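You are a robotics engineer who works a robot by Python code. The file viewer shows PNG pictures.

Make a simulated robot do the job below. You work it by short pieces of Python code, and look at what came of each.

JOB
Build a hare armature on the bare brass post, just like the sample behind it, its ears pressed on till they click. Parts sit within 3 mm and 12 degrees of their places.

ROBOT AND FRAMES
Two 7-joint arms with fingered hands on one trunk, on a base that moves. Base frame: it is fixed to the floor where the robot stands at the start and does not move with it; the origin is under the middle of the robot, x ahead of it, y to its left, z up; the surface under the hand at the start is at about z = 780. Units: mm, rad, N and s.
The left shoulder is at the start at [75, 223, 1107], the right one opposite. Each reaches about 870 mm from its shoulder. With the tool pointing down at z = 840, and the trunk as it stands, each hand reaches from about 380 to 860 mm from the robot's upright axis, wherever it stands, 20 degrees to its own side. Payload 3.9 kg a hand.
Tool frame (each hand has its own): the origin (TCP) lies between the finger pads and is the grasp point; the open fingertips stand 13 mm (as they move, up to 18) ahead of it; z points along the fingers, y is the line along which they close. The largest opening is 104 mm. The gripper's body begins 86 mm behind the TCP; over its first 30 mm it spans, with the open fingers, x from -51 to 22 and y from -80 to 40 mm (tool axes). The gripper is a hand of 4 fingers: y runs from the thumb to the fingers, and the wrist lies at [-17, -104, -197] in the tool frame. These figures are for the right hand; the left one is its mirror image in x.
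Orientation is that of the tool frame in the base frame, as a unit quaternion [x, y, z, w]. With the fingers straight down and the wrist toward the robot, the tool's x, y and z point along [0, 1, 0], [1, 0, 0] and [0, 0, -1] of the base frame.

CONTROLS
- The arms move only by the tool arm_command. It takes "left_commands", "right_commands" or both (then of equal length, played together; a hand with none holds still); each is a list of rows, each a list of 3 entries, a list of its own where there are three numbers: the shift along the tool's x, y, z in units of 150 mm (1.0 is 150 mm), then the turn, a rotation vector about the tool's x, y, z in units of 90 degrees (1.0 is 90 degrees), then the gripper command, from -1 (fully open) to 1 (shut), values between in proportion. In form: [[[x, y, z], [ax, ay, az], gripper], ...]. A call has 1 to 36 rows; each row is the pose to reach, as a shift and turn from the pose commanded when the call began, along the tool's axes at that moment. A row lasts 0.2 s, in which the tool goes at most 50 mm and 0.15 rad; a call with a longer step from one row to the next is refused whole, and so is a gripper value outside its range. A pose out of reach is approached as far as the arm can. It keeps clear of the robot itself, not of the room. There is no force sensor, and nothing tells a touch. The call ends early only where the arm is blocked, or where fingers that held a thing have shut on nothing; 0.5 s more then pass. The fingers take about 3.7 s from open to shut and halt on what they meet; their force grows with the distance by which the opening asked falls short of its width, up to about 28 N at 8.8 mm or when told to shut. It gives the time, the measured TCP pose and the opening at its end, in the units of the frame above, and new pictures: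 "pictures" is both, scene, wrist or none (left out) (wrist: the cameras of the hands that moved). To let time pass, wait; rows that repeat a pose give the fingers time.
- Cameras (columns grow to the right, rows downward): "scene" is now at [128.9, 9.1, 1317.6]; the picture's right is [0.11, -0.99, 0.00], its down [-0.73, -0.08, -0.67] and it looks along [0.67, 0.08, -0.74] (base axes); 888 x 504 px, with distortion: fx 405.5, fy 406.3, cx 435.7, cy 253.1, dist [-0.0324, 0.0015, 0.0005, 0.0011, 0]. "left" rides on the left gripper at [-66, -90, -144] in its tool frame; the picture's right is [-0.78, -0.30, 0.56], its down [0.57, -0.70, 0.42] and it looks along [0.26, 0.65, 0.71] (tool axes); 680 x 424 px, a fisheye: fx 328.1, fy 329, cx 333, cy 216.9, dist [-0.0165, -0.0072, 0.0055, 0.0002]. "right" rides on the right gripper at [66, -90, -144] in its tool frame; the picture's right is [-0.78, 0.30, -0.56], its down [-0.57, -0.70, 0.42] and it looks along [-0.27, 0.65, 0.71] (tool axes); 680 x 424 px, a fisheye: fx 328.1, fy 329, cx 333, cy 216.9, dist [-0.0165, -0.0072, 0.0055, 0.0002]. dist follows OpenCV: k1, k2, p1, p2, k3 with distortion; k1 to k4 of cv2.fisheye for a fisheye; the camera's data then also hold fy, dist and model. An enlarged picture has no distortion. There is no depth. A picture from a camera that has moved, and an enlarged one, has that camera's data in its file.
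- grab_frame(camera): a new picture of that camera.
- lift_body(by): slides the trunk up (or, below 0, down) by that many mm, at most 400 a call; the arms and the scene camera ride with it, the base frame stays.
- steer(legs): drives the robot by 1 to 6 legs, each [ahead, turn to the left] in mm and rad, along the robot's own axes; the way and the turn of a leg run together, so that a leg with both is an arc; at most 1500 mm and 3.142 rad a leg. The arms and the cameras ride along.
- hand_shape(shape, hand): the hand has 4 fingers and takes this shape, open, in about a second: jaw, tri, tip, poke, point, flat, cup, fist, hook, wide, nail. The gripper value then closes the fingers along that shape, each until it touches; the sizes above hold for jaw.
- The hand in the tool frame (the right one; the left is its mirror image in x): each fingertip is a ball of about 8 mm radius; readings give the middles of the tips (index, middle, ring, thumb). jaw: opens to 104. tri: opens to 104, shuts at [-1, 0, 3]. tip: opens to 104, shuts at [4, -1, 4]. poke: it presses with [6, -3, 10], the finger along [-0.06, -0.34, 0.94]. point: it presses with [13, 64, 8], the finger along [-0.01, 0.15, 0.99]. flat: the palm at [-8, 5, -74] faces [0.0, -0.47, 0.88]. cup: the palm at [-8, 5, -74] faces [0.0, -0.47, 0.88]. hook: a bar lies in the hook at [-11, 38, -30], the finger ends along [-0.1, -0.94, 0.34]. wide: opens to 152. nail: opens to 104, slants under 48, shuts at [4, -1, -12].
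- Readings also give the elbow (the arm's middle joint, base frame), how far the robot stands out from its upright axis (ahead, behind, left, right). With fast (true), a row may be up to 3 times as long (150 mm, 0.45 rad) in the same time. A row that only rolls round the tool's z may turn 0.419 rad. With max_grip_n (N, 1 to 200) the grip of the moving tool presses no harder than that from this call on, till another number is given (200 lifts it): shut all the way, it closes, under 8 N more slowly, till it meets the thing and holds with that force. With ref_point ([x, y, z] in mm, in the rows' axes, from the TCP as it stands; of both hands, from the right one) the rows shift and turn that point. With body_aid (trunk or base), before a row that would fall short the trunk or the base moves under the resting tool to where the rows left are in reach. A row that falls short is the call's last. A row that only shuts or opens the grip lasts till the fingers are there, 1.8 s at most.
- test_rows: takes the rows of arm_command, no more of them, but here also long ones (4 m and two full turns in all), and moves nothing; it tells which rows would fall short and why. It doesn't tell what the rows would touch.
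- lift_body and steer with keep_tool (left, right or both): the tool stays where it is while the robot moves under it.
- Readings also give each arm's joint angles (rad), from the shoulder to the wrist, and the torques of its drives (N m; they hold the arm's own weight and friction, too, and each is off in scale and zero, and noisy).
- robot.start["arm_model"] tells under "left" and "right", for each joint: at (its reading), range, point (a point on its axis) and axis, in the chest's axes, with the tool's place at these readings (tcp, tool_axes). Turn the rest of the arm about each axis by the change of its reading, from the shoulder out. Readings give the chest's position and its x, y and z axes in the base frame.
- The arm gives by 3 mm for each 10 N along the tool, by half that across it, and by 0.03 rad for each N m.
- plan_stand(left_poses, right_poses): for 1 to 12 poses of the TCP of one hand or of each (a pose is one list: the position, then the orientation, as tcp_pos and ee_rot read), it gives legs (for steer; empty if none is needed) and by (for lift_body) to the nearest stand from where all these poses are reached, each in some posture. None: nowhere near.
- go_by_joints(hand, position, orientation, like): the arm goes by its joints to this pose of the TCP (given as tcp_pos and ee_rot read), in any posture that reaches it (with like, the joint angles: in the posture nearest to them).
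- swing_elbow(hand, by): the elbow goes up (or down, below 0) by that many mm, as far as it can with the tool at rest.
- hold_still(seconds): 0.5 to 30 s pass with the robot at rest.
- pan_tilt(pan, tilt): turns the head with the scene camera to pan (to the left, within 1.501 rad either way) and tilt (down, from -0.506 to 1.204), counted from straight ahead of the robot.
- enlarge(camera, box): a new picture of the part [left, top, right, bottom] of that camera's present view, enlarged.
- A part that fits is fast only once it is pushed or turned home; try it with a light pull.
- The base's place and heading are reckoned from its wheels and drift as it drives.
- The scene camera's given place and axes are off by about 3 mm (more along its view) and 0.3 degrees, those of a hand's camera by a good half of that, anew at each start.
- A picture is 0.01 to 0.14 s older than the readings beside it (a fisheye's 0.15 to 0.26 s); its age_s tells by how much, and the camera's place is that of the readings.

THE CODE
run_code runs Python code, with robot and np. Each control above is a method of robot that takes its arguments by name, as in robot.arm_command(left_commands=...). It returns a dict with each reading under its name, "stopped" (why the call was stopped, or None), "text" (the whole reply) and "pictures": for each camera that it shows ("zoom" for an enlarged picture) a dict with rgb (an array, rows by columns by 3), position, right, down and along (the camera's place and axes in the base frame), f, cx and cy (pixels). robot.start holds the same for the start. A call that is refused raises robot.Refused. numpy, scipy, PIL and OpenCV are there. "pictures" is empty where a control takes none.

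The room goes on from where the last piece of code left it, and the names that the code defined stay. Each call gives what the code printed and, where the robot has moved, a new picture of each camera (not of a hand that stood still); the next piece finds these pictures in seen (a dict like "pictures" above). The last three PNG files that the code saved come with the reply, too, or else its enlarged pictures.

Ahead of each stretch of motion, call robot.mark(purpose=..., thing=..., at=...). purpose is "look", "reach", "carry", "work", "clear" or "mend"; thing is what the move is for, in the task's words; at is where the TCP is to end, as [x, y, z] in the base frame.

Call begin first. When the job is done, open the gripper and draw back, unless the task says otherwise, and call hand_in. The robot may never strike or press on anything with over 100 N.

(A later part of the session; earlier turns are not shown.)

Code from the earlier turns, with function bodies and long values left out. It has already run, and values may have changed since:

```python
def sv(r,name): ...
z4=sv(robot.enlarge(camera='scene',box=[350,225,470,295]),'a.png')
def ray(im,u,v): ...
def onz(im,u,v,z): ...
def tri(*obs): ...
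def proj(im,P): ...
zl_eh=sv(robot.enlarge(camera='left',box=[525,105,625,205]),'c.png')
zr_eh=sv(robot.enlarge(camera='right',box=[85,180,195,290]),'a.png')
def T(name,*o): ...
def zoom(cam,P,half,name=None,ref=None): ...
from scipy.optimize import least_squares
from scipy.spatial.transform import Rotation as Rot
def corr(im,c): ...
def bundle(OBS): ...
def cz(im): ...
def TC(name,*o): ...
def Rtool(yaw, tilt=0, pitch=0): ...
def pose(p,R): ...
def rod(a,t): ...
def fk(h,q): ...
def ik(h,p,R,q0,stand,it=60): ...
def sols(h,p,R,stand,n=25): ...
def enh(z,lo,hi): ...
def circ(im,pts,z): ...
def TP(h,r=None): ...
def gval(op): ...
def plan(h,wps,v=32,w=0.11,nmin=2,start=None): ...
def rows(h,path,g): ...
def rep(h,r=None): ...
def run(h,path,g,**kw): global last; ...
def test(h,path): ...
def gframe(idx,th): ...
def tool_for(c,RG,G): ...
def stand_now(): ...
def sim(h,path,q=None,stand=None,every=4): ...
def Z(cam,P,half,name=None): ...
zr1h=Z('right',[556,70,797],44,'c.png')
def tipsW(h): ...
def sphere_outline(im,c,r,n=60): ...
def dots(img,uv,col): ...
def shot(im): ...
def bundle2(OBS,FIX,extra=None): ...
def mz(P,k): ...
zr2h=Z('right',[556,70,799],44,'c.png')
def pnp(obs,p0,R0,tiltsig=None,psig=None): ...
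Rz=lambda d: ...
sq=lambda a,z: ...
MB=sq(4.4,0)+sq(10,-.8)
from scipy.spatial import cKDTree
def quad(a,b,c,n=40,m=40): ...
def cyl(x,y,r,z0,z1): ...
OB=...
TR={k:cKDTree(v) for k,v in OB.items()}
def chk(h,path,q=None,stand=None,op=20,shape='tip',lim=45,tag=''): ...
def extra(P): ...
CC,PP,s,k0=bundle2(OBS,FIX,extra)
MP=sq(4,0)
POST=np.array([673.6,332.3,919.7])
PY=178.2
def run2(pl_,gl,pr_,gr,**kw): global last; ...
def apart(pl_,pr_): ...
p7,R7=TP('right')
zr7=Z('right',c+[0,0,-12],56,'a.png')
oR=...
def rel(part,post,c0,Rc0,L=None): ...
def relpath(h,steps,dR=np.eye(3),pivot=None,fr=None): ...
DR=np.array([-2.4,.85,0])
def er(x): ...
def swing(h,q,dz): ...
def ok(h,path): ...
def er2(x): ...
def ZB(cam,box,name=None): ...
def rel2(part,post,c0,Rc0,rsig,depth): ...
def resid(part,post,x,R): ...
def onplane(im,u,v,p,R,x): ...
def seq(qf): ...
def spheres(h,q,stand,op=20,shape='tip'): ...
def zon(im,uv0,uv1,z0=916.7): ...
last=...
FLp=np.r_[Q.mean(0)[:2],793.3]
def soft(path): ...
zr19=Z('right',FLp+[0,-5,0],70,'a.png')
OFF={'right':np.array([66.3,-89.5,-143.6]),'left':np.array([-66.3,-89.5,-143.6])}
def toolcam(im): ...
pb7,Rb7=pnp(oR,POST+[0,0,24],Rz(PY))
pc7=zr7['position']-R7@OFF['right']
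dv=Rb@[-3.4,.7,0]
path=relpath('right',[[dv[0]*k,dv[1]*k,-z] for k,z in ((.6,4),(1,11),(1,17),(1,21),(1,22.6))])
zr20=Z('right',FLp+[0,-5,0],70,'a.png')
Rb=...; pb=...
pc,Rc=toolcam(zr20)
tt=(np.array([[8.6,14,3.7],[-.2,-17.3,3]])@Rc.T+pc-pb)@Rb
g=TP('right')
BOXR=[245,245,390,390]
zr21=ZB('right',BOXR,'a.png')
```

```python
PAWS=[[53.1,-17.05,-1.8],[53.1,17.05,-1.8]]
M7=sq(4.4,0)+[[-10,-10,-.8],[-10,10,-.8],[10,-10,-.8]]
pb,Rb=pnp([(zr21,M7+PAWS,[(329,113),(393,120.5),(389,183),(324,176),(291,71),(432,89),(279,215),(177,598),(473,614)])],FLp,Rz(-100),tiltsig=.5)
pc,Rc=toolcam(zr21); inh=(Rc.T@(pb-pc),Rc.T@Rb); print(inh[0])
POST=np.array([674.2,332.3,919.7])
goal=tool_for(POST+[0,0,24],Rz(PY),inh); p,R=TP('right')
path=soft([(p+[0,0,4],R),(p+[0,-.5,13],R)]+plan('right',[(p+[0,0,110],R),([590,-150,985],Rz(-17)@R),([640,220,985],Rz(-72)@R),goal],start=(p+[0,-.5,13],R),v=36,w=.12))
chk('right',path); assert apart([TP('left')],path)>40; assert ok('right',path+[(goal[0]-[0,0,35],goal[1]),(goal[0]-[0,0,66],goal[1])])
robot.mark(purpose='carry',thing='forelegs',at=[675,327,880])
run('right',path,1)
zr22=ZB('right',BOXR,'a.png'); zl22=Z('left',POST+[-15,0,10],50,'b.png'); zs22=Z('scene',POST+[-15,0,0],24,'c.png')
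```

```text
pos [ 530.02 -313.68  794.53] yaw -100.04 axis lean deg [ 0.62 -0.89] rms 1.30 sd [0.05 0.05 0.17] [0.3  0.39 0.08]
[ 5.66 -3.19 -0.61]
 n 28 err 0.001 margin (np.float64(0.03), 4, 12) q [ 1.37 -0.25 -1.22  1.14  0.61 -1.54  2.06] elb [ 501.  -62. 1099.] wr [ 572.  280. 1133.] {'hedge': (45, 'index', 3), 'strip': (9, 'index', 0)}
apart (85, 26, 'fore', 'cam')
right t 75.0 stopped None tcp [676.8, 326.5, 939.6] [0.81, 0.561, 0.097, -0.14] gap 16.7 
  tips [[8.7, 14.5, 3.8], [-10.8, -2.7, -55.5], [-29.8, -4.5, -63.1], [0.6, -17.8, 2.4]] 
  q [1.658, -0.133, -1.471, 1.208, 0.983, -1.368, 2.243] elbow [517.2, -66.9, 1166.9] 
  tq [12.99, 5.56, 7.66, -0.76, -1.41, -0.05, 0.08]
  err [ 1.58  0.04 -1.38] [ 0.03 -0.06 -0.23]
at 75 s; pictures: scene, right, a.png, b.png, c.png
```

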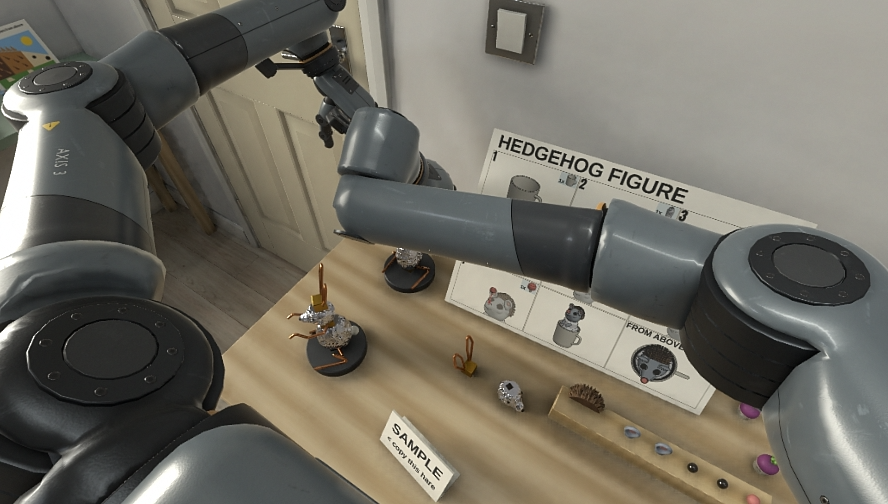

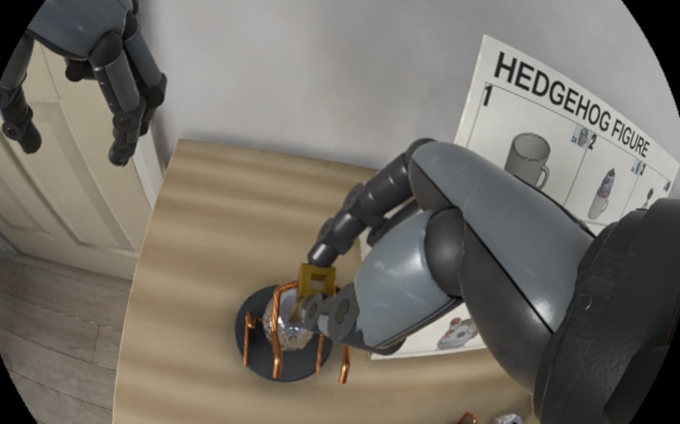

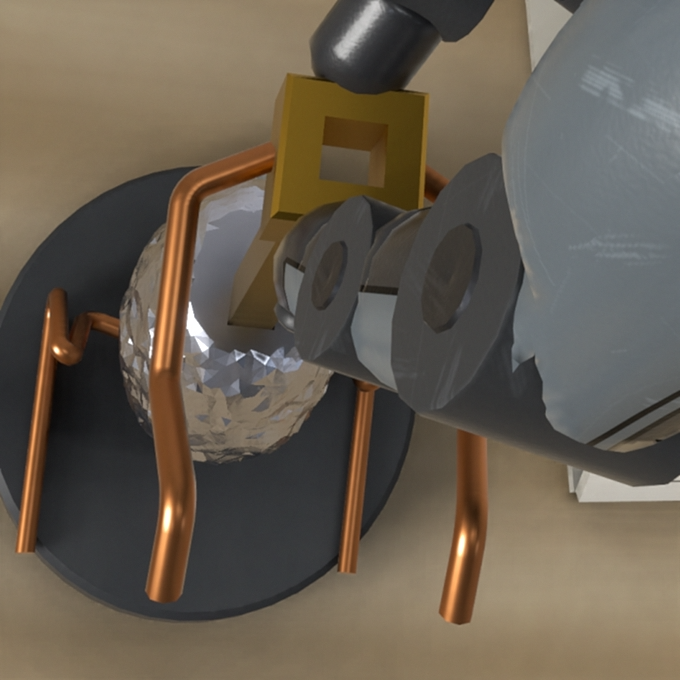

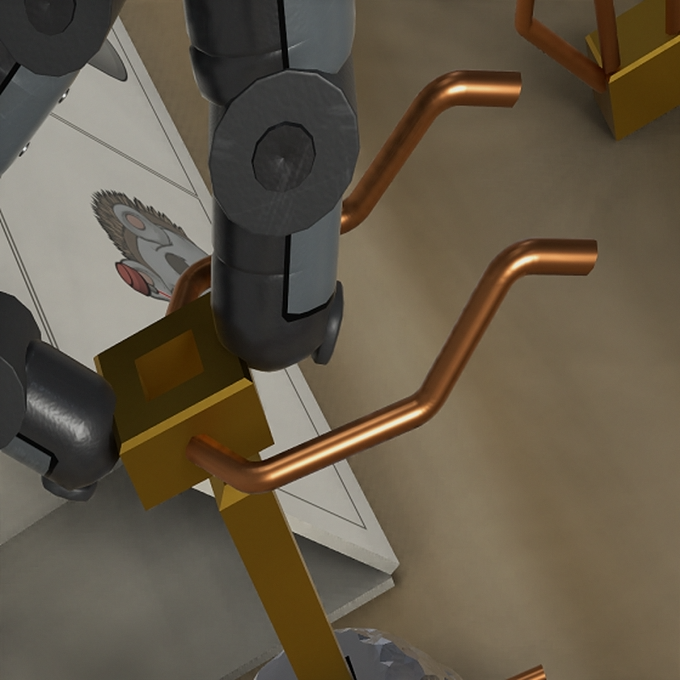

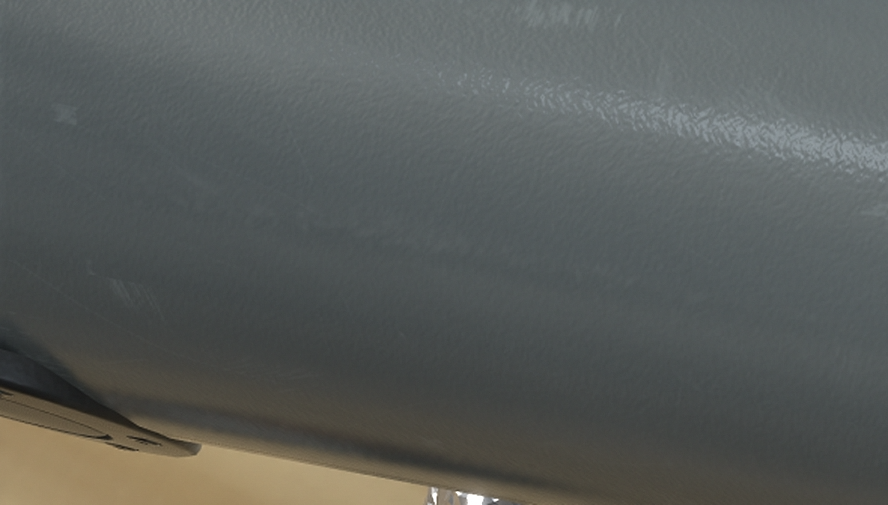

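```python
part=[(zr22,M7+PAWS,[(325,116),(389,124),(384,187),(319,179),(287,73),(429,93),(271,218),(163,597),(455,619)]),
(zl22,M7+[[-10,-10,-11.2],[10,-10,-11.2]]+PAWS,[(147,401),(134,361),(191,329),(205,372),(120,457),(93,360),(251,384),(146,512),(274,442),(596,256),(520,89)])]
post=[(zr22,[[4,-4,0],[4,-4,-51.7],[4,4,-51.7]],[(258,238),(228,324),(273,328)]),(zl22,[[-4,-4,0],[-2,-2,3]],[(219,511),(224,485)])]
b,Rb,x=rel2(part,post,POST+[0,0,24],Rz(PY),np.array([3,3,3.]),12); resid(part,post,x,Rb)
```

```text
top [ 2.56 -3.61 21.08] bottom [ 3.02 -3.6   9.08] sd [0.15 0.24 0.33] yaw 177.10 post yaw 177.94 lean [-2.19 -0.04] sd [0.51 0.31 0.21] post [674.12 334.76 918.6 ] rms 1.22
left [ 0.32 -1.82  2.  ] [-0.    0.02 -0.05]
right [1.25 0.89 1.4 ] [ 0.11 -0.14  0.16]
part right [-0.04 -0.05 -0.05  0.11 -0.01  0.24 -0.09  0.13  0.   -0.09  0.08  0.08 -0.13  0.09 -0.17 -0.08  0.1  -0.1 ]
part left [-0.08  0.44  0.07  0.11  0.17  0.11  0.02  0.05 -0.11 -0.18  0.07 -0.05  0.4   0.   -0.36 -0.48 -0.01 -0.09 -0.3  -0.09 -0.28 -0.03]
post right [ 1.6   0.28 -0.64 -0.32 -0.59 -0.25]
post left [ 0.37  0.41  0.05 -0.27]
at 75 s; pictures: none, as the robot has not moved
```

```python
post=[(zr22,[[4,-4,-51.7],[4,4,-51.7]],[(228,324),(273,328)]),(zl22,[[-4,-4,0],[-2,-2,3]],[(219,511),(224,485)])]
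b,Rb,x=rel2(part,post,POST+[0,0,24],Rz(PY),np.array([3,3,3.]),12); resid(part,post,x,Rb)
post2=post+[(zr22,[[38,-33,-117.6],[38,33,-117.6]],[(25,550),(346,571)])]
b2,Rb2,x2=rel2(part,post2,POST+[0,0,24],Rz(PY),np.array([3,3,3.]),12); resid(part,post2,x2,Rb2)
```

```text
top [ 2.48 -2.36 22.17] bottom [ 2.95 -2.35 10.18] sd [0.16 0.29 0.36] yaw 177.14 post yaw 178.03 lean [-2.23 -0.03] sd [0.51 0.32 0.21] post [674.2  333.88 917.99] rms 0.72
left [ 0.21 -1.71  1.62] [ 0.    0.02 -0.05]
right [0.19 0.5  1.  ] [0.07 0.09 0.  ]
part right [-0.03 -0.07 -0.04  0.1  -0.    0.24 -0.08  0.12  0.01 -0.13  0.08  0.07 -0.12  0.07 -0.16 -0.05  0.08 -0.08]
part left [-0.08  0.45  0.06  0.11  0.17  0.12  0.03  0.05 -0.11 -0.17  0.06 -0.04  0.42  0.   -0.36 -0.47 -0.   -0.07 -0.25 -0.09 -0.26 -0.04]
post right [ 0.13 -0.16  0.14 -0.09]
post left [ 0.34  0.38  0.01 -0.28]
top [ 2.4  -2.19 22.48] bottom [ 2.87 -2.2  10.49] sd [0.15 0.28 0.35] yaw 177.17 post yaw 177.95 lean [-2.25  0.06] sd [0.52 0.32 0.21] post [674.03 333.75 917.57] rms 0.92
left [ 0.43 -1.67  1.48] [-0.    0.03 -0.04]
right [ 0.29 -0.3   0.48] [-0.22  0.05 -0.06]
part right [-0.04 -0.01 -0.08  0.15 -0.04  0.26 -0.09  0.16  0.02 -0.06  0.03  0.11 -0.11  0.1  -0.09 -0.23 -0.03 -0.3 ]
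part left [-0.07  0.43  0.07  0.08  0.18  0.09  0.04  0.03 -0.09 -0.19  0.06 -0.07  0.43 -0.01 -0.35 -0.5   0.   -0.1  -0.27 -0.09 -0.3  -0.06]
post right [ 0.34 -0.6   0.3  -0.52]
post left [ 0.32  0.48 -0.   -0.17]
post right [-0.18  0.53 -0.02  0.4 ]
at 75 s; pictures: none, as the robot has not moved
```

```python
dR=Rot.from_rotvec(.8*Rot.from_matrix(Rz(178.1)@Rb.T).as_rotvec()).as_matrix()
path=relpath('right',[[-2.9,2.25,-z] for z in (0.5,2,5,8,11,14,18,22)],dR,x[6:9]+b)
low=relpath('right',[[-2.9,2.25,-z] for z in (40,61)],dR,x[6:9]+b)
chk('right',path+low); assert ok('right',path+low)
run('right',path,1)
zr23=ZB('right',BOXR,'a.png'); zl23=Z('left',POST+[-15,0,-10],50,'b.png')
```

```text
n 10 err 0.001 margin (np.float64(0.19), 2, 9) q [ 1.58 -0.21 -1.56  1.1   0.96 -1.27  2.24] elb [ 509.  -58. 1139.] wr [ 577.  281. 1074.] {'card': (26, 'fing', 9), 'sample': (40, 'wrist', 9)}
right t 77.1 stopped None tcp [673.4, 327.4, 920.7] [0.807, 0.565, 0.088, -0.149] gap 14.8 
  tips [[8.7, 14.5, 3.8], [-10.6, -2.8, -53.9], [-30.2, -5.6, -61.9], [1.2, -15.3, 3.2]] 
  q [1.756, -0.131, -1.6, 1.201, 1.134, -1.241, 2.288] elbow [516.4, -61.7, 1191.7] 
  tq [11.36, 4.66, 5.96, -1.67, -0.43, -0.18, -0.15]
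  err [-0.92 -1.36  3.09] [ 0.3  -0.47  0.04]
at 77 s; pictures: scene, right, a.png, b.png
```

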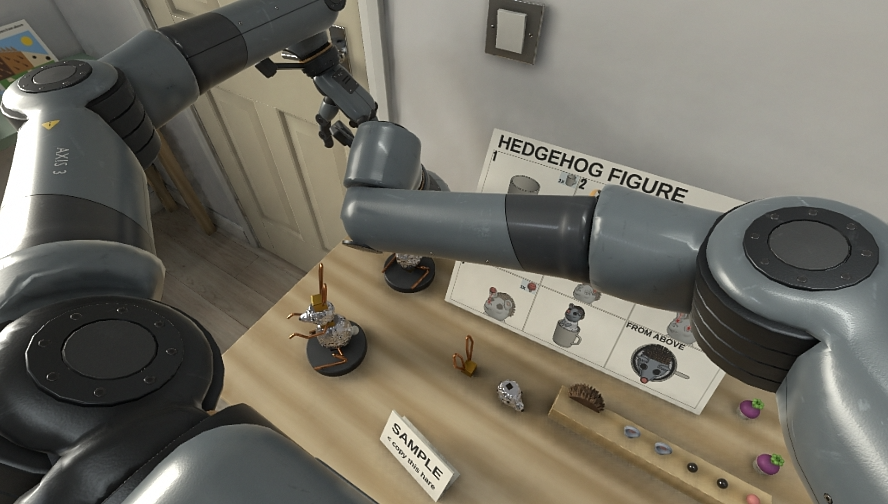

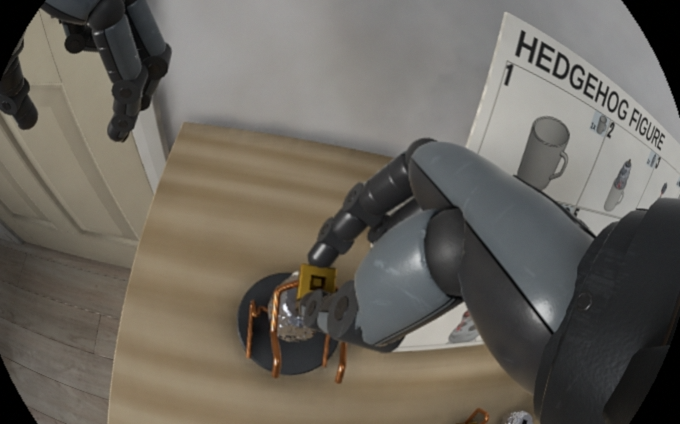

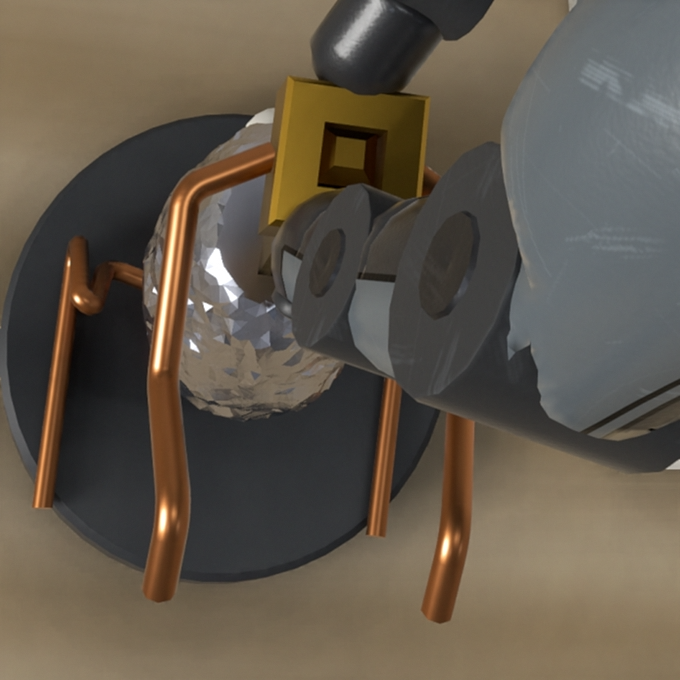

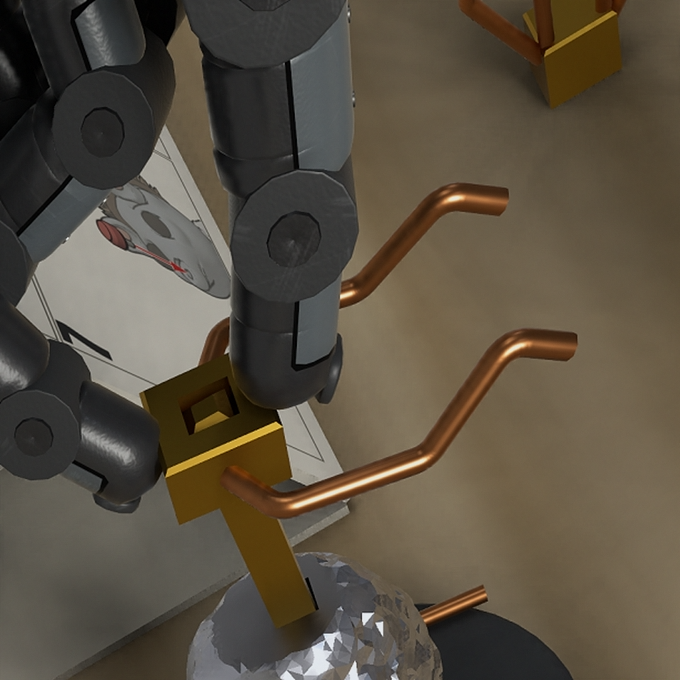

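```python
part=[(zr23,M7[:2]+M7[3:]+PAWS,[(324,122),(388,130),(318,186),(288,76),(431,97),(269,225),(158,597),(436,618)]),
(zl23,M7+[[-10,-10,-11.2],[10,-10,-11.2]]+PAWS,[(189,435),(177,402),(228,375),(240,410),(163,478),(139,397),(283,428),(179,525),(292,476),(576,346),(508,201)])]
post=[(zr23,[[4,-4,-51.7],[38,-33,-117.6],[38,33,-117.6]],[(258,274),(42,506),(376,534)]),(zl23,[[-4,-4,-51.7],[4,-4,-51.7]],[(275,628),(316,611)])]
b,Rb,x=rel2(part,post,POST+[0,0,0],Rz(PY),np.array([8,8,8.]),12); resid(part,post,x,Rb)
pc,Rc=toolcam(zr23); print((np.array(last['right_fingertips'])[[0,3]]@Rc.T+pc-x[:3])@Rb)
zl23b=Z('left',POST+[0,0,-8],22,'a.png')
```

```text
top [-0.96 -0.12  1.65] bottom [  0.55   0.02 -10.25] sd [0.16 0.29 0.44] yaw 177.58 post yaw 178.04 lean [-7.23 -0.65] sd [0.55 0.34 0.21] post [673.91 333.36 917.92] rms 1.01
left [ 0.45 -1.77  0.98] [-0.04  0.01 -0.03]
right [-0.47 -0.3   1.4 ] [-0.26  0.03 -0.04]
part right [ 0.09 -0.04 -0.01  0.18 -0.18  0.19  0.05  0.02 -0.18  0.21 -0.13  0.08 -0.19 -0.42  0.07 -0.31]
part left [-0.06  0.22  0.05 -0.39  0.05  0.33  0.08  0.6   0.22 -0.01  0.13 -0.36  0.02 -0.2  -0.17 -0.29  0.14 -0.17 -0.31 -0.3  -0.22  0.06]
post right [ 0.56 -0.82 -0.13  0.5   0.02  0.4 ]
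post left [ 0.2   0.45 -0.13 -0.01]
[[-18.03   1.05  -3.36]
 [ 12.03  -0.38   2.88]]
at 77 s; pictures: a.png
```

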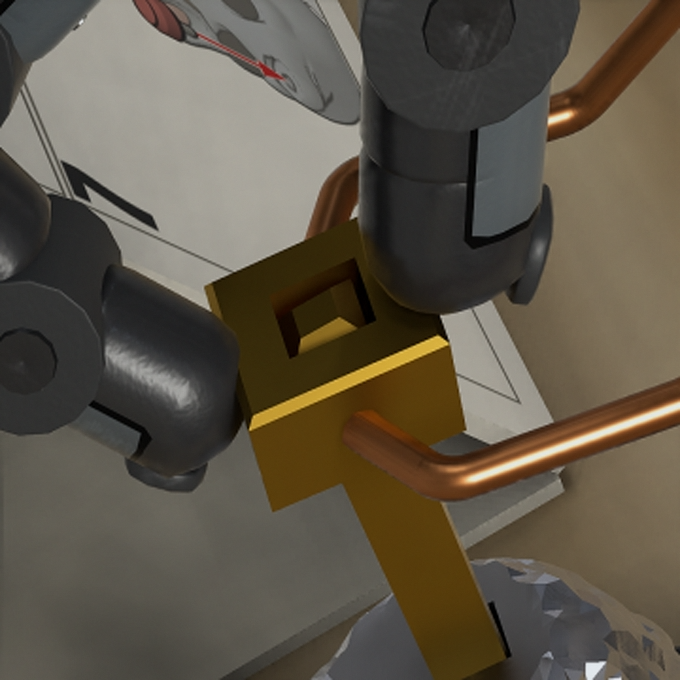

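```python
robot.mark(purpose='mend',thing='forelegs',at=[674,328,919])
g=TP('right'); run('right',[g],gval(27))
zr24=ZB('right',BOXR,'a.png'); zl24=Z('left',POST+[-15,0,-25],56,'b.png')
```

```text
right t 78.6 stopped None tcp [674.0, 327.6, 918.4] [0.807, 0.565, 0.086, -0.149] gap 26.7 
  tips [[8.5, 20.2, 3.3], [-10.6, -3.8, -46.4], [-29.9, -6.9, -56.0], [0.3, -22.1, 2.8]] 
  q [1.752, -0.136, -1.604, 1.197, 1.134, -1.241, 2.288] elbow [516.7, -59.4, 1189.7] 
  tq [13.11, 6.8, 7.04, -2.34, -1.16, -0.14, 0.07]
  err [ 0.6  0.2 -2.3] [-0.13  0.18  0.03]
at 79 s; pictures: scene, right, a.png, b.png
```

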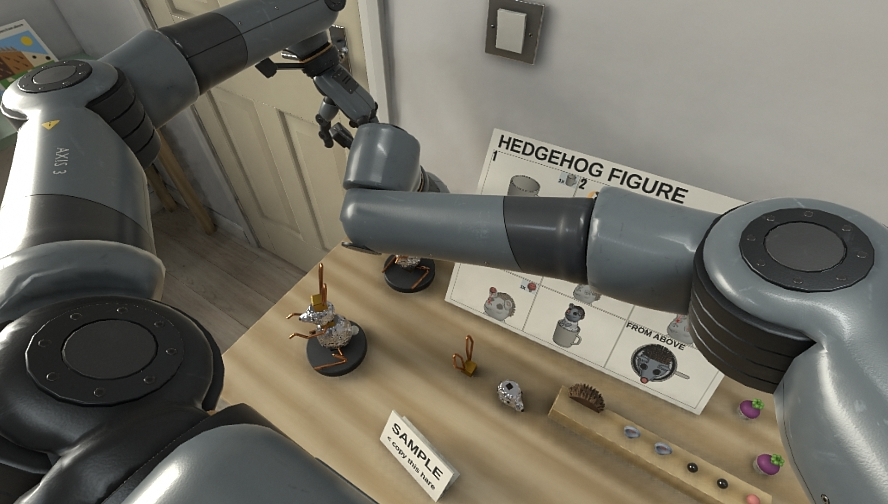

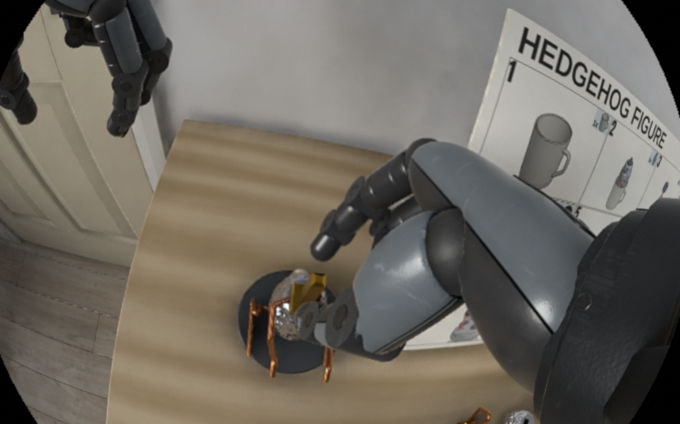

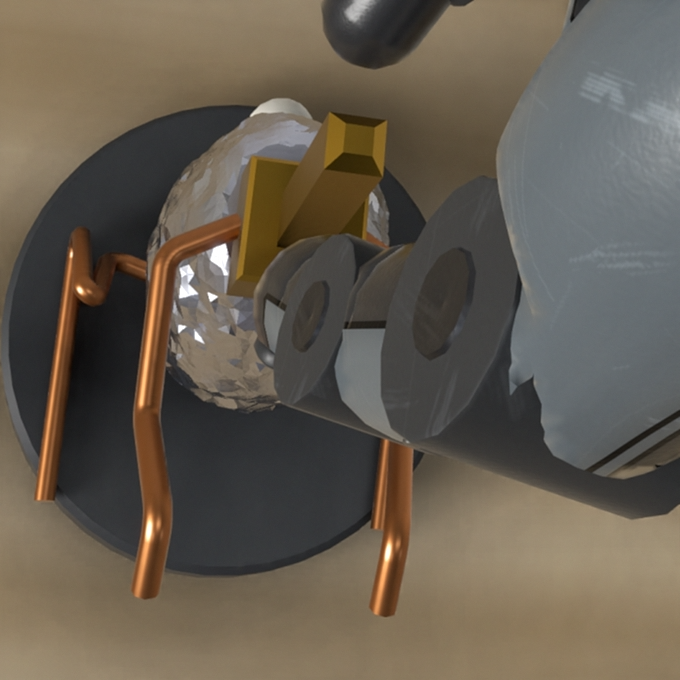

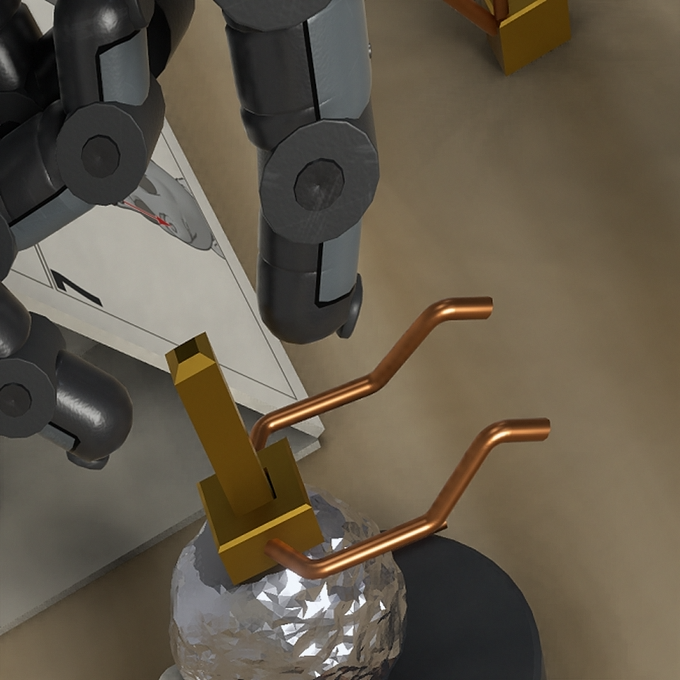

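```python
part=[(zr24,[[-10,-10,-.8],[10,-10,-.8]]+PAWS,[(251,156),(234,281),(145,595),(382,611)]),
(zl24,[[-10,-10,-.8],[-10,10,-.8],[10,10,-.8],[10,-10,-.8],[-10,-10,-11.2],[10,-10,-11.2]]+PAWS,[(219,552),(198,484),(287,438),(312,508),(235,585),(323,542),(550,429),(492,307)])]
post=[(zr24,MP+sq(2,3),[(328,112),(387,120),(383,177),(324,169),(346,123),(375,127),(372,156),(343,152)]),(zl24,MP,[(176,386),(165,354),(205,332),(216,365)])]
b,Rb,x=rel2(part,post,POST+[0,0,-42],Rz(PY),np.array([8,8,8.]),12); resid(part,post,x,Rb)
zsh=Z('scene',[553,70,797],24,'a.png'); zse=Z('scene',[562,152,812],30,'b.png')
```

```text
top [ -0.42  -0.23 -39.1 ] bottom [ -0.26   0.14 -51.09] sd [0.16 0.26 0.35] yaw 178.04 post yaw 178.11 lean [-0.76 -1.76] sd [0.62 0.42 0.24] post [674.32 333.32 917.37] rms 0.65
left [ 0.41 -1.25  1.42] [ 0.01 -0.01 -0.03]
right [ 0.07 -0.   -0.06] [-0.02 -0.01  0.03]
part right [-0.12  0.05  0.11  0.09 -0.17 -0.13  0.03  0.02]
part left [-0.03  0.35 -0.19  0.06  0.23 -0.08  0.24 -0.08 -0.35 -0.17  0.46 -0.34 -0.32 -0.04 -0.13  0.19]
post right [ 0.08  0.13 -0.14  0.15 -0.13  0.14 -0.09  0.17  0.04 -0.16  0.07 -0.15  0.19 -0.16  0.12 -0.17]
post left [-0.17  0.05  0.03  0.29  0.16  0.07  0.08 -0.33]
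at 79 s; pictures: a.png, b.png
```

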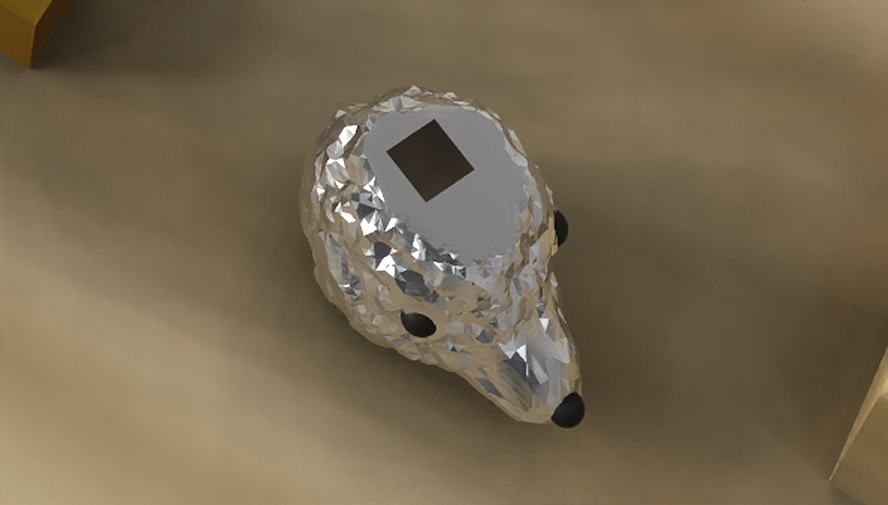

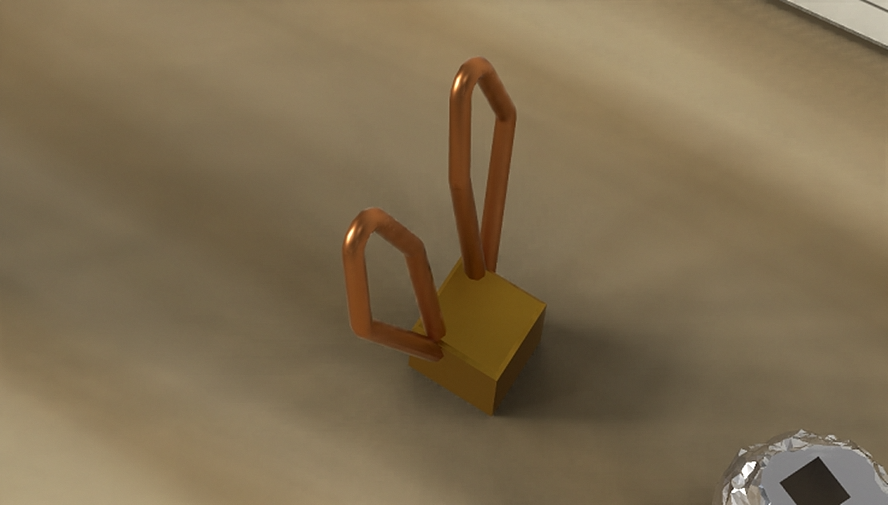

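```python
H0=mz(PP,'H'); HY=np.degrees(np.arctan2(*(PP['H nose']-H0)[1::-1])); print(H0,HY,(PP['H nose']-H0)@Rz(HY))
hs=onz(cz(zsh),430,160.5,H0[2]); print('scene now',hs,onz(cz(zsh),567,410,PP['H nose'][2]))
eR=TC('eyeR',(z4,580,385),(zr_eh,486,484),(zl_eh,465,313),(zr2h,393,425),(zr1h,365,414)); print((eR-H0)@Rz(HY))
silH=[(z4,[(489,330),(495,300),(497,370),(520,405),(630,300),(615,280)],0),(zr_eh,[(435,435),(442,400),(465,380),(445,468),(470,490),(560,392),(572,420)],0),(zr2h,[(186,360),(190,320),(205,290),(200,410),(235,460),(400,255),(440,285)],0),(zsh,[(300,200),(310,150),(335,110),(380,92),(315,275),(350,325),(490,110),(535,165),(552,205)],H0-hs),(zl_eh,[(321,325),(330,295),(355,272),(330,352),(360,365)],0)]
rays=[((ray(cz(im),u,v)[0]+o-H0)@Rz(HY),ray(cz(im),u,v)[1]@Rz(HY)) for im,L,o in silH for u,v in L]
f_=least_squares(lambda x:er2(np.r_[x,0]),[3,0,-14,19,16,17]); print('skull',f_.x,np.std(f_.fun))
# ears
E={}
E['top fl']=TC('top c2',(z4,323,272),(zr_eh,347,286)); E['top fr']=TC('top c3',(z4,305,328),(zr_eh,296,324)); E['bot fr']=TC('bot',(z4,310,370),(zr_eh,297,347))
E['L tip']=TC('L tip',(z4,210,94),(zr_eh,298,134)); E['R tip']=TC('R tip',(z4,168,208),(zr_eh,180,222))
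E['L out']=TC('L out',(z4,246,138),(zr_eh,332,167)); E['L in']=TC('L in',(z4,227,190),(zr_eh,282,203))
E['R out']=TC('R out',(z4,190,299),(zr_eh,175,289)); E['R in']=TC('R in',(z4,210,237),(zr_eh,232,239))
E['R root out']=TC('R root out',(z4,252,332),(zr_eh,255,306)); E['R root in']=TC('R root in',(z4,247,316),(zr_eh,256,296))
EY=np.degrees(np.arctan2(*(E['L tip']-E['R tip'])[1::-1]))-90; print(EY,np.degrees(np.arctan2(*(E['L out']-E['R out'])[1::-1]))-90)
w=np.linalg.norm(E['top fl']-E['top fr']); E0=(E['top fl']+E['top fr'])/2-Rz(EY)@[w/2,0,-.8]; print(w,E0)
for k,v in E.items(): print(k,(v-E0)@Rz(EY))
```

```text
[558.78  77.57 811.92] -116.20696615645994 [ 33.66   0.   -17.36]
scene now [556.46  78.24 811.92] [541.79  48.32 794.56]
eyeR [541.66  69.91 801.35] [0.55, 0.42, 0.61, 0.47, 0.46]
[ 14.43 -11.98 -10.56]
skull [  2.61   0.61 -16.72  18.9   17.05  21.5 ] 0.8147275298787476
top c2 [573.2  135.24 795.07] [0.13, 0.13]
top c3 [557.03 137.12 793.58] [0.63, 0.63]
bot [556.59 136.59 778.39] [0.09, 0.09]
L tip [584.26 159.96 841.44] [0.32, 0.32]
R tip [548.52 161.65 841.61] [0.2, 0.2]
L out [590.51 154.71 820.79] [0.09, 0.09]
L in [574.55 156.19 819.91] [0.26, 0.26]
R out [540.71 157.33 820.28] [0.07, 0.07]
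R in [558.65 156.85 821.34] [0.45, 0.45]
R root out [556.79 149.4  790.53] [0.05, 0.05]
R root in [557.89 150.19 794.89] [0.14, 0.14]
-92.69865519300595 -93.01222131999884
16.347096039654634 [565.5  144.34 795.13]
top fl [ 8.73  8.12 -0.05]
top fr [ 7.62 -8.12 -1.55]
bot fr [  8.17  -8.53 -16.74]
L tip [-16.48  18.    46.31]
R tip [-16.48 -17.78  46.48]
L out [-11.54  24.49  25.66]
L in [-12.26   8.48  24.78]
R out [-11.81 -25.38  25.15]
R in [-12.17  -7.44  26.21]
R root out [-4.64 -8.93 -4.6 ]
R root in [-5.48 -7.88 -0.24]
at 79 s; pictures: none, as the robot has not moved
```

```python
OB['ears']=np.array([E0+DR+Rz(EY)@(np.array(a_)+(np.array(b_)-a_)*t)*1 for s_ in (1,-1) for a_,b_ in (((-5,9*s_,-4),(-12,25*s_,25)),((-12,25*s_,25),(-16.5,18*s_,48)),((-5,8*s_,0),(-12,8*s_,25)),((-12,8*s_,25),(-16.5,18*s_,48)),((9,9*s_,0),(-9,9*s_,0))) for t in np.linspace(0,1,12)]);TR['ears']=cKDTree(OB['ears'])
OB['hare']=np.r_[cyl(674,332,6,860,920),cyl(676,332,28,783,865),cyl(640,332,22,870,886)];TR['hare']=cKDTree(OB['hare'])
Hc=np.r_[hs[:2],811.5]+Rz(HY)@[3.5,0,-15.5]; print(Hc)
p,R=TP('right')
for ti,pi in ((-12,0),(-18,0)):
    RH=Rtool(HY+270,ti,pi); gH=(Hc-RH@[0,1,3.5],RH)
    p1=soft(plan('right',[(p+[-2,-10,40],R),([610,190,975],Rtool(55,5)),(gH[0]+[0,0,85],RH)],v=32,w=.13))
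    q=chk('right',p1,op=30,tag='to head'); q=chk('right',[gH],q,op=48,shape='tri',tag='pick')
    dRz=Rz(PY-HY-360); pH=(POST+[0,0,45]+dRz@(gH[0]-np.r_[hs[:2],811.5]),dRz@RH)
    p2=plan('right',[(gH[0]+[0,0,110],RH),(pH[0]+[-25,-70,25],pH[1]),pH],start=gH)
    q=chk('right',p2,q,op=34,shape='tri',tag='carry'); q=chk('right',[(pH[0]-[0,0,55],pH[1])],q,op=34,shape='tri',tag='low')
    print(ok('right',p1[::2]+[gH]+p2[::2]+[pH,(pH[0]-[0,0,55],pH[1])]))
```

```text
[554.92  75.1  796.  ]
to head n 28 err 0.000 margin (np.float64(0.27), 2, 0) q [ 1.43  0.73 -1.43  1.97  2.1  -1.02 -1.45] elb [ 544. -319. 1177.] wr [ 638.    6. 1080.] {'card': (40, 'fing', 0), 'hare': (8, 'thumb', 0)}
pick n 1 err 0.001 margin (np.float64(0.65), 4, 0) q [ 1.32  0.64 -1.55  1.86  1.99 -0.93 -1.54] elb [ 544. -304. 1134.] wr [638.   6. 995.] {'strip': (30, 'thenar', 0), 'ears': (35, 'fing', 0)}
carry n 19 err 0.000 margin (np.float64(0.44), 2, 18) q [ 1.88  0.04 -1.64  1.26  1.67 -0.58  0.05] elb [ 530.  -94. 1239.] wr [ 642.  228. 1148.] {'strip': (35, 'thumb', 0), 'ears': (36, 'fing', 0), 'hare': (26, 'index', 18)}
low n 1 err 0.000 margin (np.float64(0.38), 2, 0) q [ 1.81 -0.02 -1.73  1.21  1.61 -0.49  0.09] elb [ 529.  -85. 1211.] wr [ 642.  228. 1093.] {'hare': (4, 'index', 0)}
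True
to head n 29 err 0.001 margin (np.float64(0.27), 2, 0) q [ 1.42  0.79 -1.45  2.04  2.09 -0.91 -1.52] elb [ 537. -336. 1181.] wr [ 629.  -13. 1076.] {'card': (40, 'fing', 0), 'hare': (8, 'thumb', 0)}
pick n 1 err 0.001 margin (np.float64(0.59), 4, 0) q [ 1.31  0.69 -1.57  1.93  1.98 -0.83 -1.61] elb [ 539. -321. 1137.] wr [629. -13. 991.] {'strip': (26, 'thenar', 0), 'ears': (35, 'fing', 0)}
carry n 19 err 0.001 margin (np.float64(0.36), 4, 6) q [ 1.89  0.06 -1.69  1.34  1.43 -0.55  0.25] elb [ 531.  -98. 1244.] wr [ 621.  228. 1145.] {'strip': (32, 'thenar', 0), 'ears': (37, 'fing', 0), 'hare': (25, 'index', 18)}
low n 1 err 0.000 margin (np.float64(0.39), 2, 0) q [ 1.82 -0.01 -1.78  1.29  1.32 -0.47  0.32] elb [ 530.  -89. 1214.] wr [ 622.  228. 1090.] {'hare': (4, 'index', 0)}
True
at 79 s; pictures: scene
```

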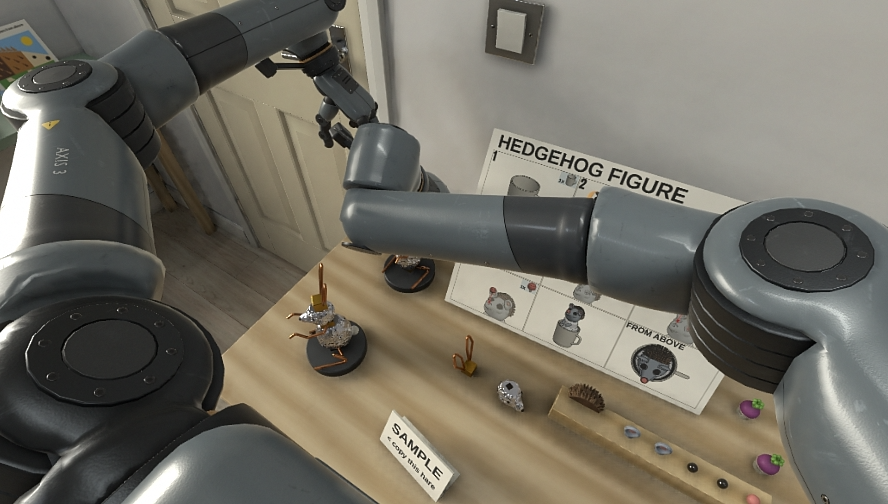

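```python
RH=Rtool(HY+270,-10,0); gH=(Hc-RH@[0,1,3.5],RH)
p1=soft(plan('right',[(p+[-2,-10,40],R),([610,190,975],Rtool(55,5)),(gH[0]+[0,0,80],RH)],v=32,w=.13))
assert ok('right',p1) and apart([TP('left')],p1)>40
robot.mark(purpose='reach',thing='head',at=[float(v) for v in gH[0]])
run('right',p1,gval(60))
last=robot.hand_shape(shape='tri',hand='right'); rep('right')
zr25=Z('right',Hc,56,'a.png'); zs25=Z('scene',Hc,26,'b.png')
```

```text
apart (83, 1, 'fore', 'cam')
right t 84.5 stopped None tcp [553.9, 73.5, 880.0] [-0.527, 0.845, 0.047, 0.073] gap 59.2 
  tips [[9.6, 37.3, 3.8], [-10.6, -3.8, -46.4], [-29.8, -7.3, -53.9], [0.3, -39.3, 3.2]] 
  q [1.417, 0.709, -1.429, 1.944, 2.098, -1.054, -1.44] elbow [543.7, -312.5, 1174.7] 
  tq [13.55, 2.85, 8.83, -0.06, 0.0, 0.07, 0.1]
  err [-1.65 -0.61  0.55] [0.03 0.14 0.12]
right t 85.4 stopped None tcp [554.1, 73.5, 880.1] [-0.526, 0.846, 0.046, 0.073] gap 99.8 
  tips [[12.2, 58.2, 2.8], [-10.5, 53.9, 4.0], [-29.8, -7.3, -53.9], [-0.2, -60.0, 1.0]] 
  q [1.419, 0.709, -1.429, 1.944, 2.098, -1.054, -1.44] elbow [543.7, -312.5, 1174.7] 
  tq [13.69, 3.56, 8.53, 0.19, 0.04, 0.17, 0.05]
at 85 s; pictures: scene, right, a.png, b.png
```

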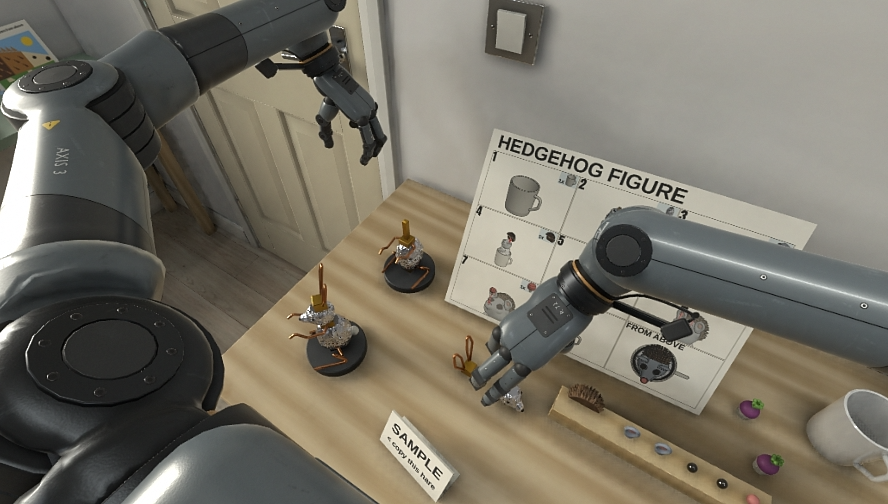

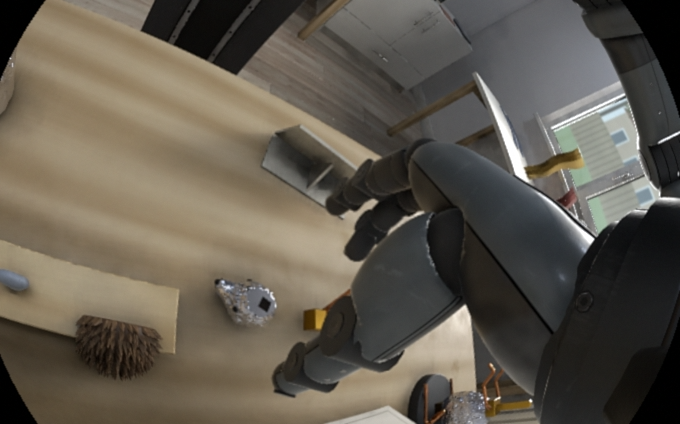

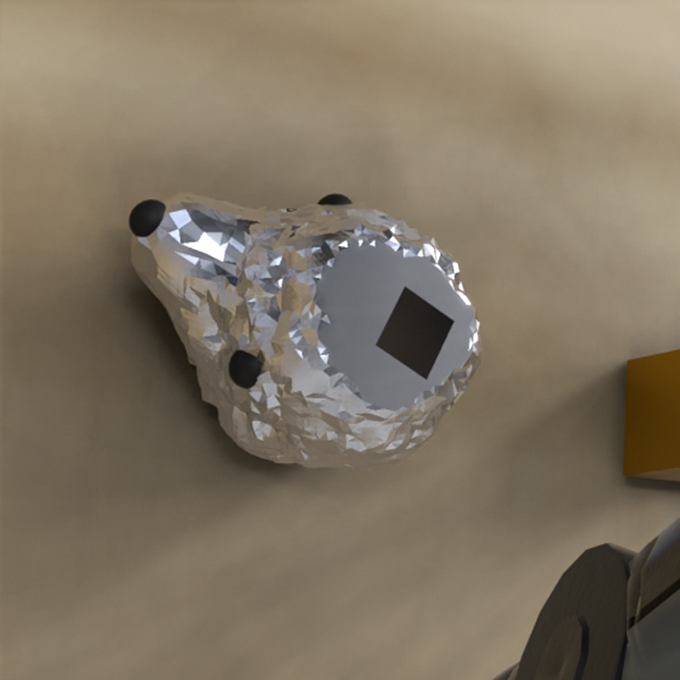

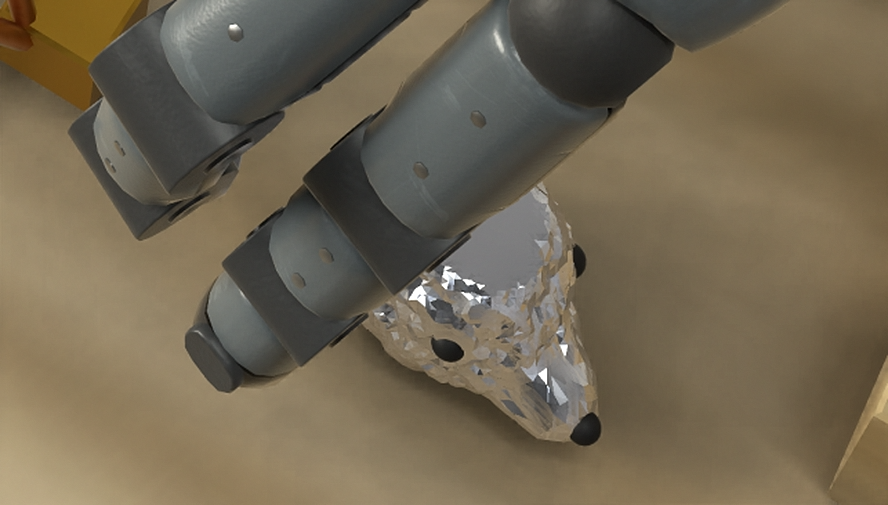

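```python
NOSE=[33.66,0,-17.36];EYEL=[14.43,12,-10.56];EYER=[14.43,-12,-10.56]
pb,Rb=pnp([(zr25,sq(4.4,0)+[NOSE,EYEL],[(455,321),(427,380),(375,344),(406,286),(147,218),(245.5,369)])],np.r_[hs[:2],811.5],Rz(HY),tiltsig=.15,psig=np.array([5,5,1.]))
print(TC('nose',(zr25,147,218),(zs25,585,429)))
pc,Rc=toolcam(zr25); print(pc,TP('right')[0])
Hc2=pb+Rb@[3.5,0,-15.5]; dv=Hc2-Rc@[0,1,3.5]-pc; print(dv)
path=relpath('right',[[dv[0]*min(1,k*2),dv[1]*min(1,k*2),dv[2]*k] for k in (.04,.12,.22,.34,.47,.6,.72,.83,.92,.98,1)])
chk('right',path,op=50,shape='tri'); assert ok('right',path)
run('right',path,gval(44))
BOXH=[235,215,375,355]
zr26=ZB('right',BOXH,'a.png')
```

```text
pos [560.45  73.77 810.99] yaw -115.37 axis lean deg [-0.05 -0.01] rms 0.81 sd [0.09 0.24 0.43] [0.15 0.15 0.17]
nose [544.72  47.51 785.84] [0.99, 0.99]
[544.72  47.51 785.84]
[557.12  72.37 880.53] [554.1  73.5 880.1]
[  2.47  -2.74 -81.6 ]
 n 11 err 0.001 margin (np.float64(0.57), 4, 0) q [ 1.31  0.62 -1.54  1.84  2.   -0.97 -1.52] elb [ 545. -301. 1132.] wr [643.   9. 995.] {'strip': (29, 'thenar', 10), 'ears': (37, 'fing', 9)}
right t 87.9 stopped None tcp [557.9, 70.2, 799.8] [-0.526, 0.846, 0.047, 0.073] gap 43.7 
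  tips [[9.0, 28.8, 4.1], [-11.4, 29.9, 4.0], [-29.8, -7.3, -53.9], [-0.1, -30.8, 3.3]] 
  q [1.306, 0.62, -1.525, 1.831, 1.995, -0.988, -1.527] elbow [544.2, -302.5, 1126.1] 
  tq [14.15, 2.65, 8.27, 1.14, -0.09, 0.19, 0.13]
  err [ 1.33 -0.56  1.3 ] [0.1  0.06 0.01]
at 88 s; pictures: scene, right, a.png
```

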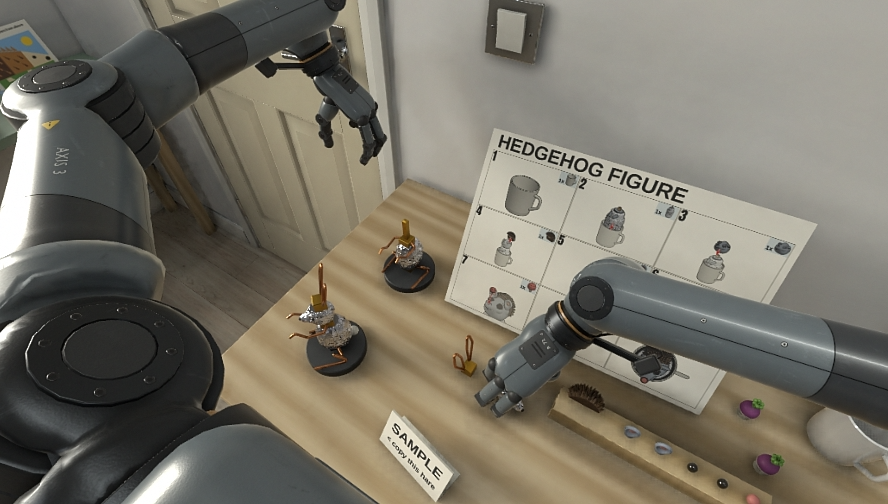

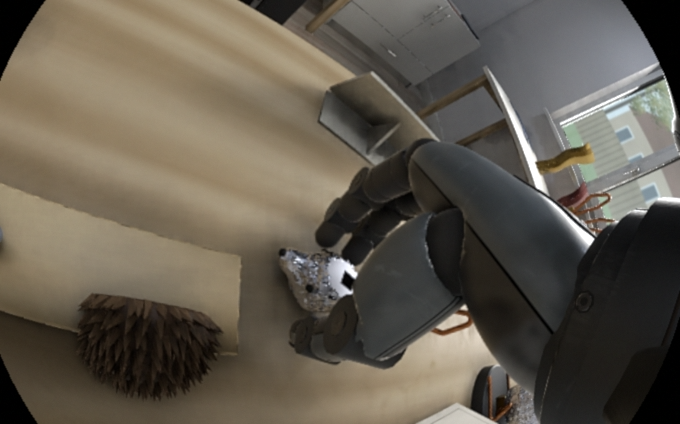

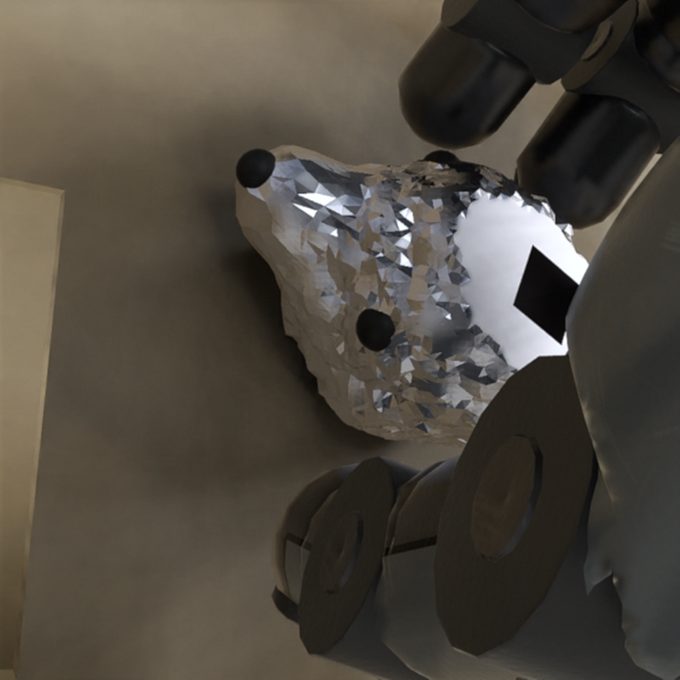

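```python
print(onz(cz(zs25),585,429,794.56))
pb,Rb=pnp([(zr26,[[4.4,4.4,0],[4.4,-4.4,0],NOSE,EYEL],[(513,305),(533,244),(255.5,168),(376,330)])],pb,Rz(HY),tiltsig=.15,psig=np.array([5,5,1.5]))
pc,Rc=toolcam(zr26); tt=(np.array(last['right_fingertips'])@Rc.T+pc-pb)@Rb; print(tt)
```

```text
[541.69  48.26 794.56]
pos [561.39  75.25 809.19] yaw -115.01 axis lean deg [-0.02  0.02] rms 0.99 sd [0.14 0.3  0.34] [0.15 0.15 0.24]
[[ 11.17 -27.87 -15.71]
 [ -8.93 -28.52 -12.08]
 [-16.22   9.04  48.01]
 [  3.63  31.92 -13.54]]
at 88 s; pictures: none, as the robot has not moved
```

```python
g=relpath('right',[Rb@[.8,0,-1.5]])[0]
run('right',[g,g,g],[gval(44),1,1],max_grip_n=5)
zr27=ZB('right',BOXH,'a.png'); Hgrasp=TP('right')
```

```text
right t 89.8 stopped None tcp [558.1, 70.9, 797.8] [-0.526, 0.846, 0.046, 0.073] gap 25.9 
  tips [[9.1, 20.3, 3.7], [-11.0, 21.1, 3.9], [-30.0, -6.7, -60.1], [0.5, -22.7, 2.6]] 
  q [1.302, 0.62, -1.527, 1.826, 1.993, -0.988, -1.532] elbow [542.8, -302.7, 1131.2] 
  tq [13.67, 2.17, 8.41, 1.38, 0.01, 0.11, 0.1]
  err [ 0.54  1.43 -0.5 ] [-0.1  -0.06 -0.01]
at 90 s; pictures: scene, right, a.png
```

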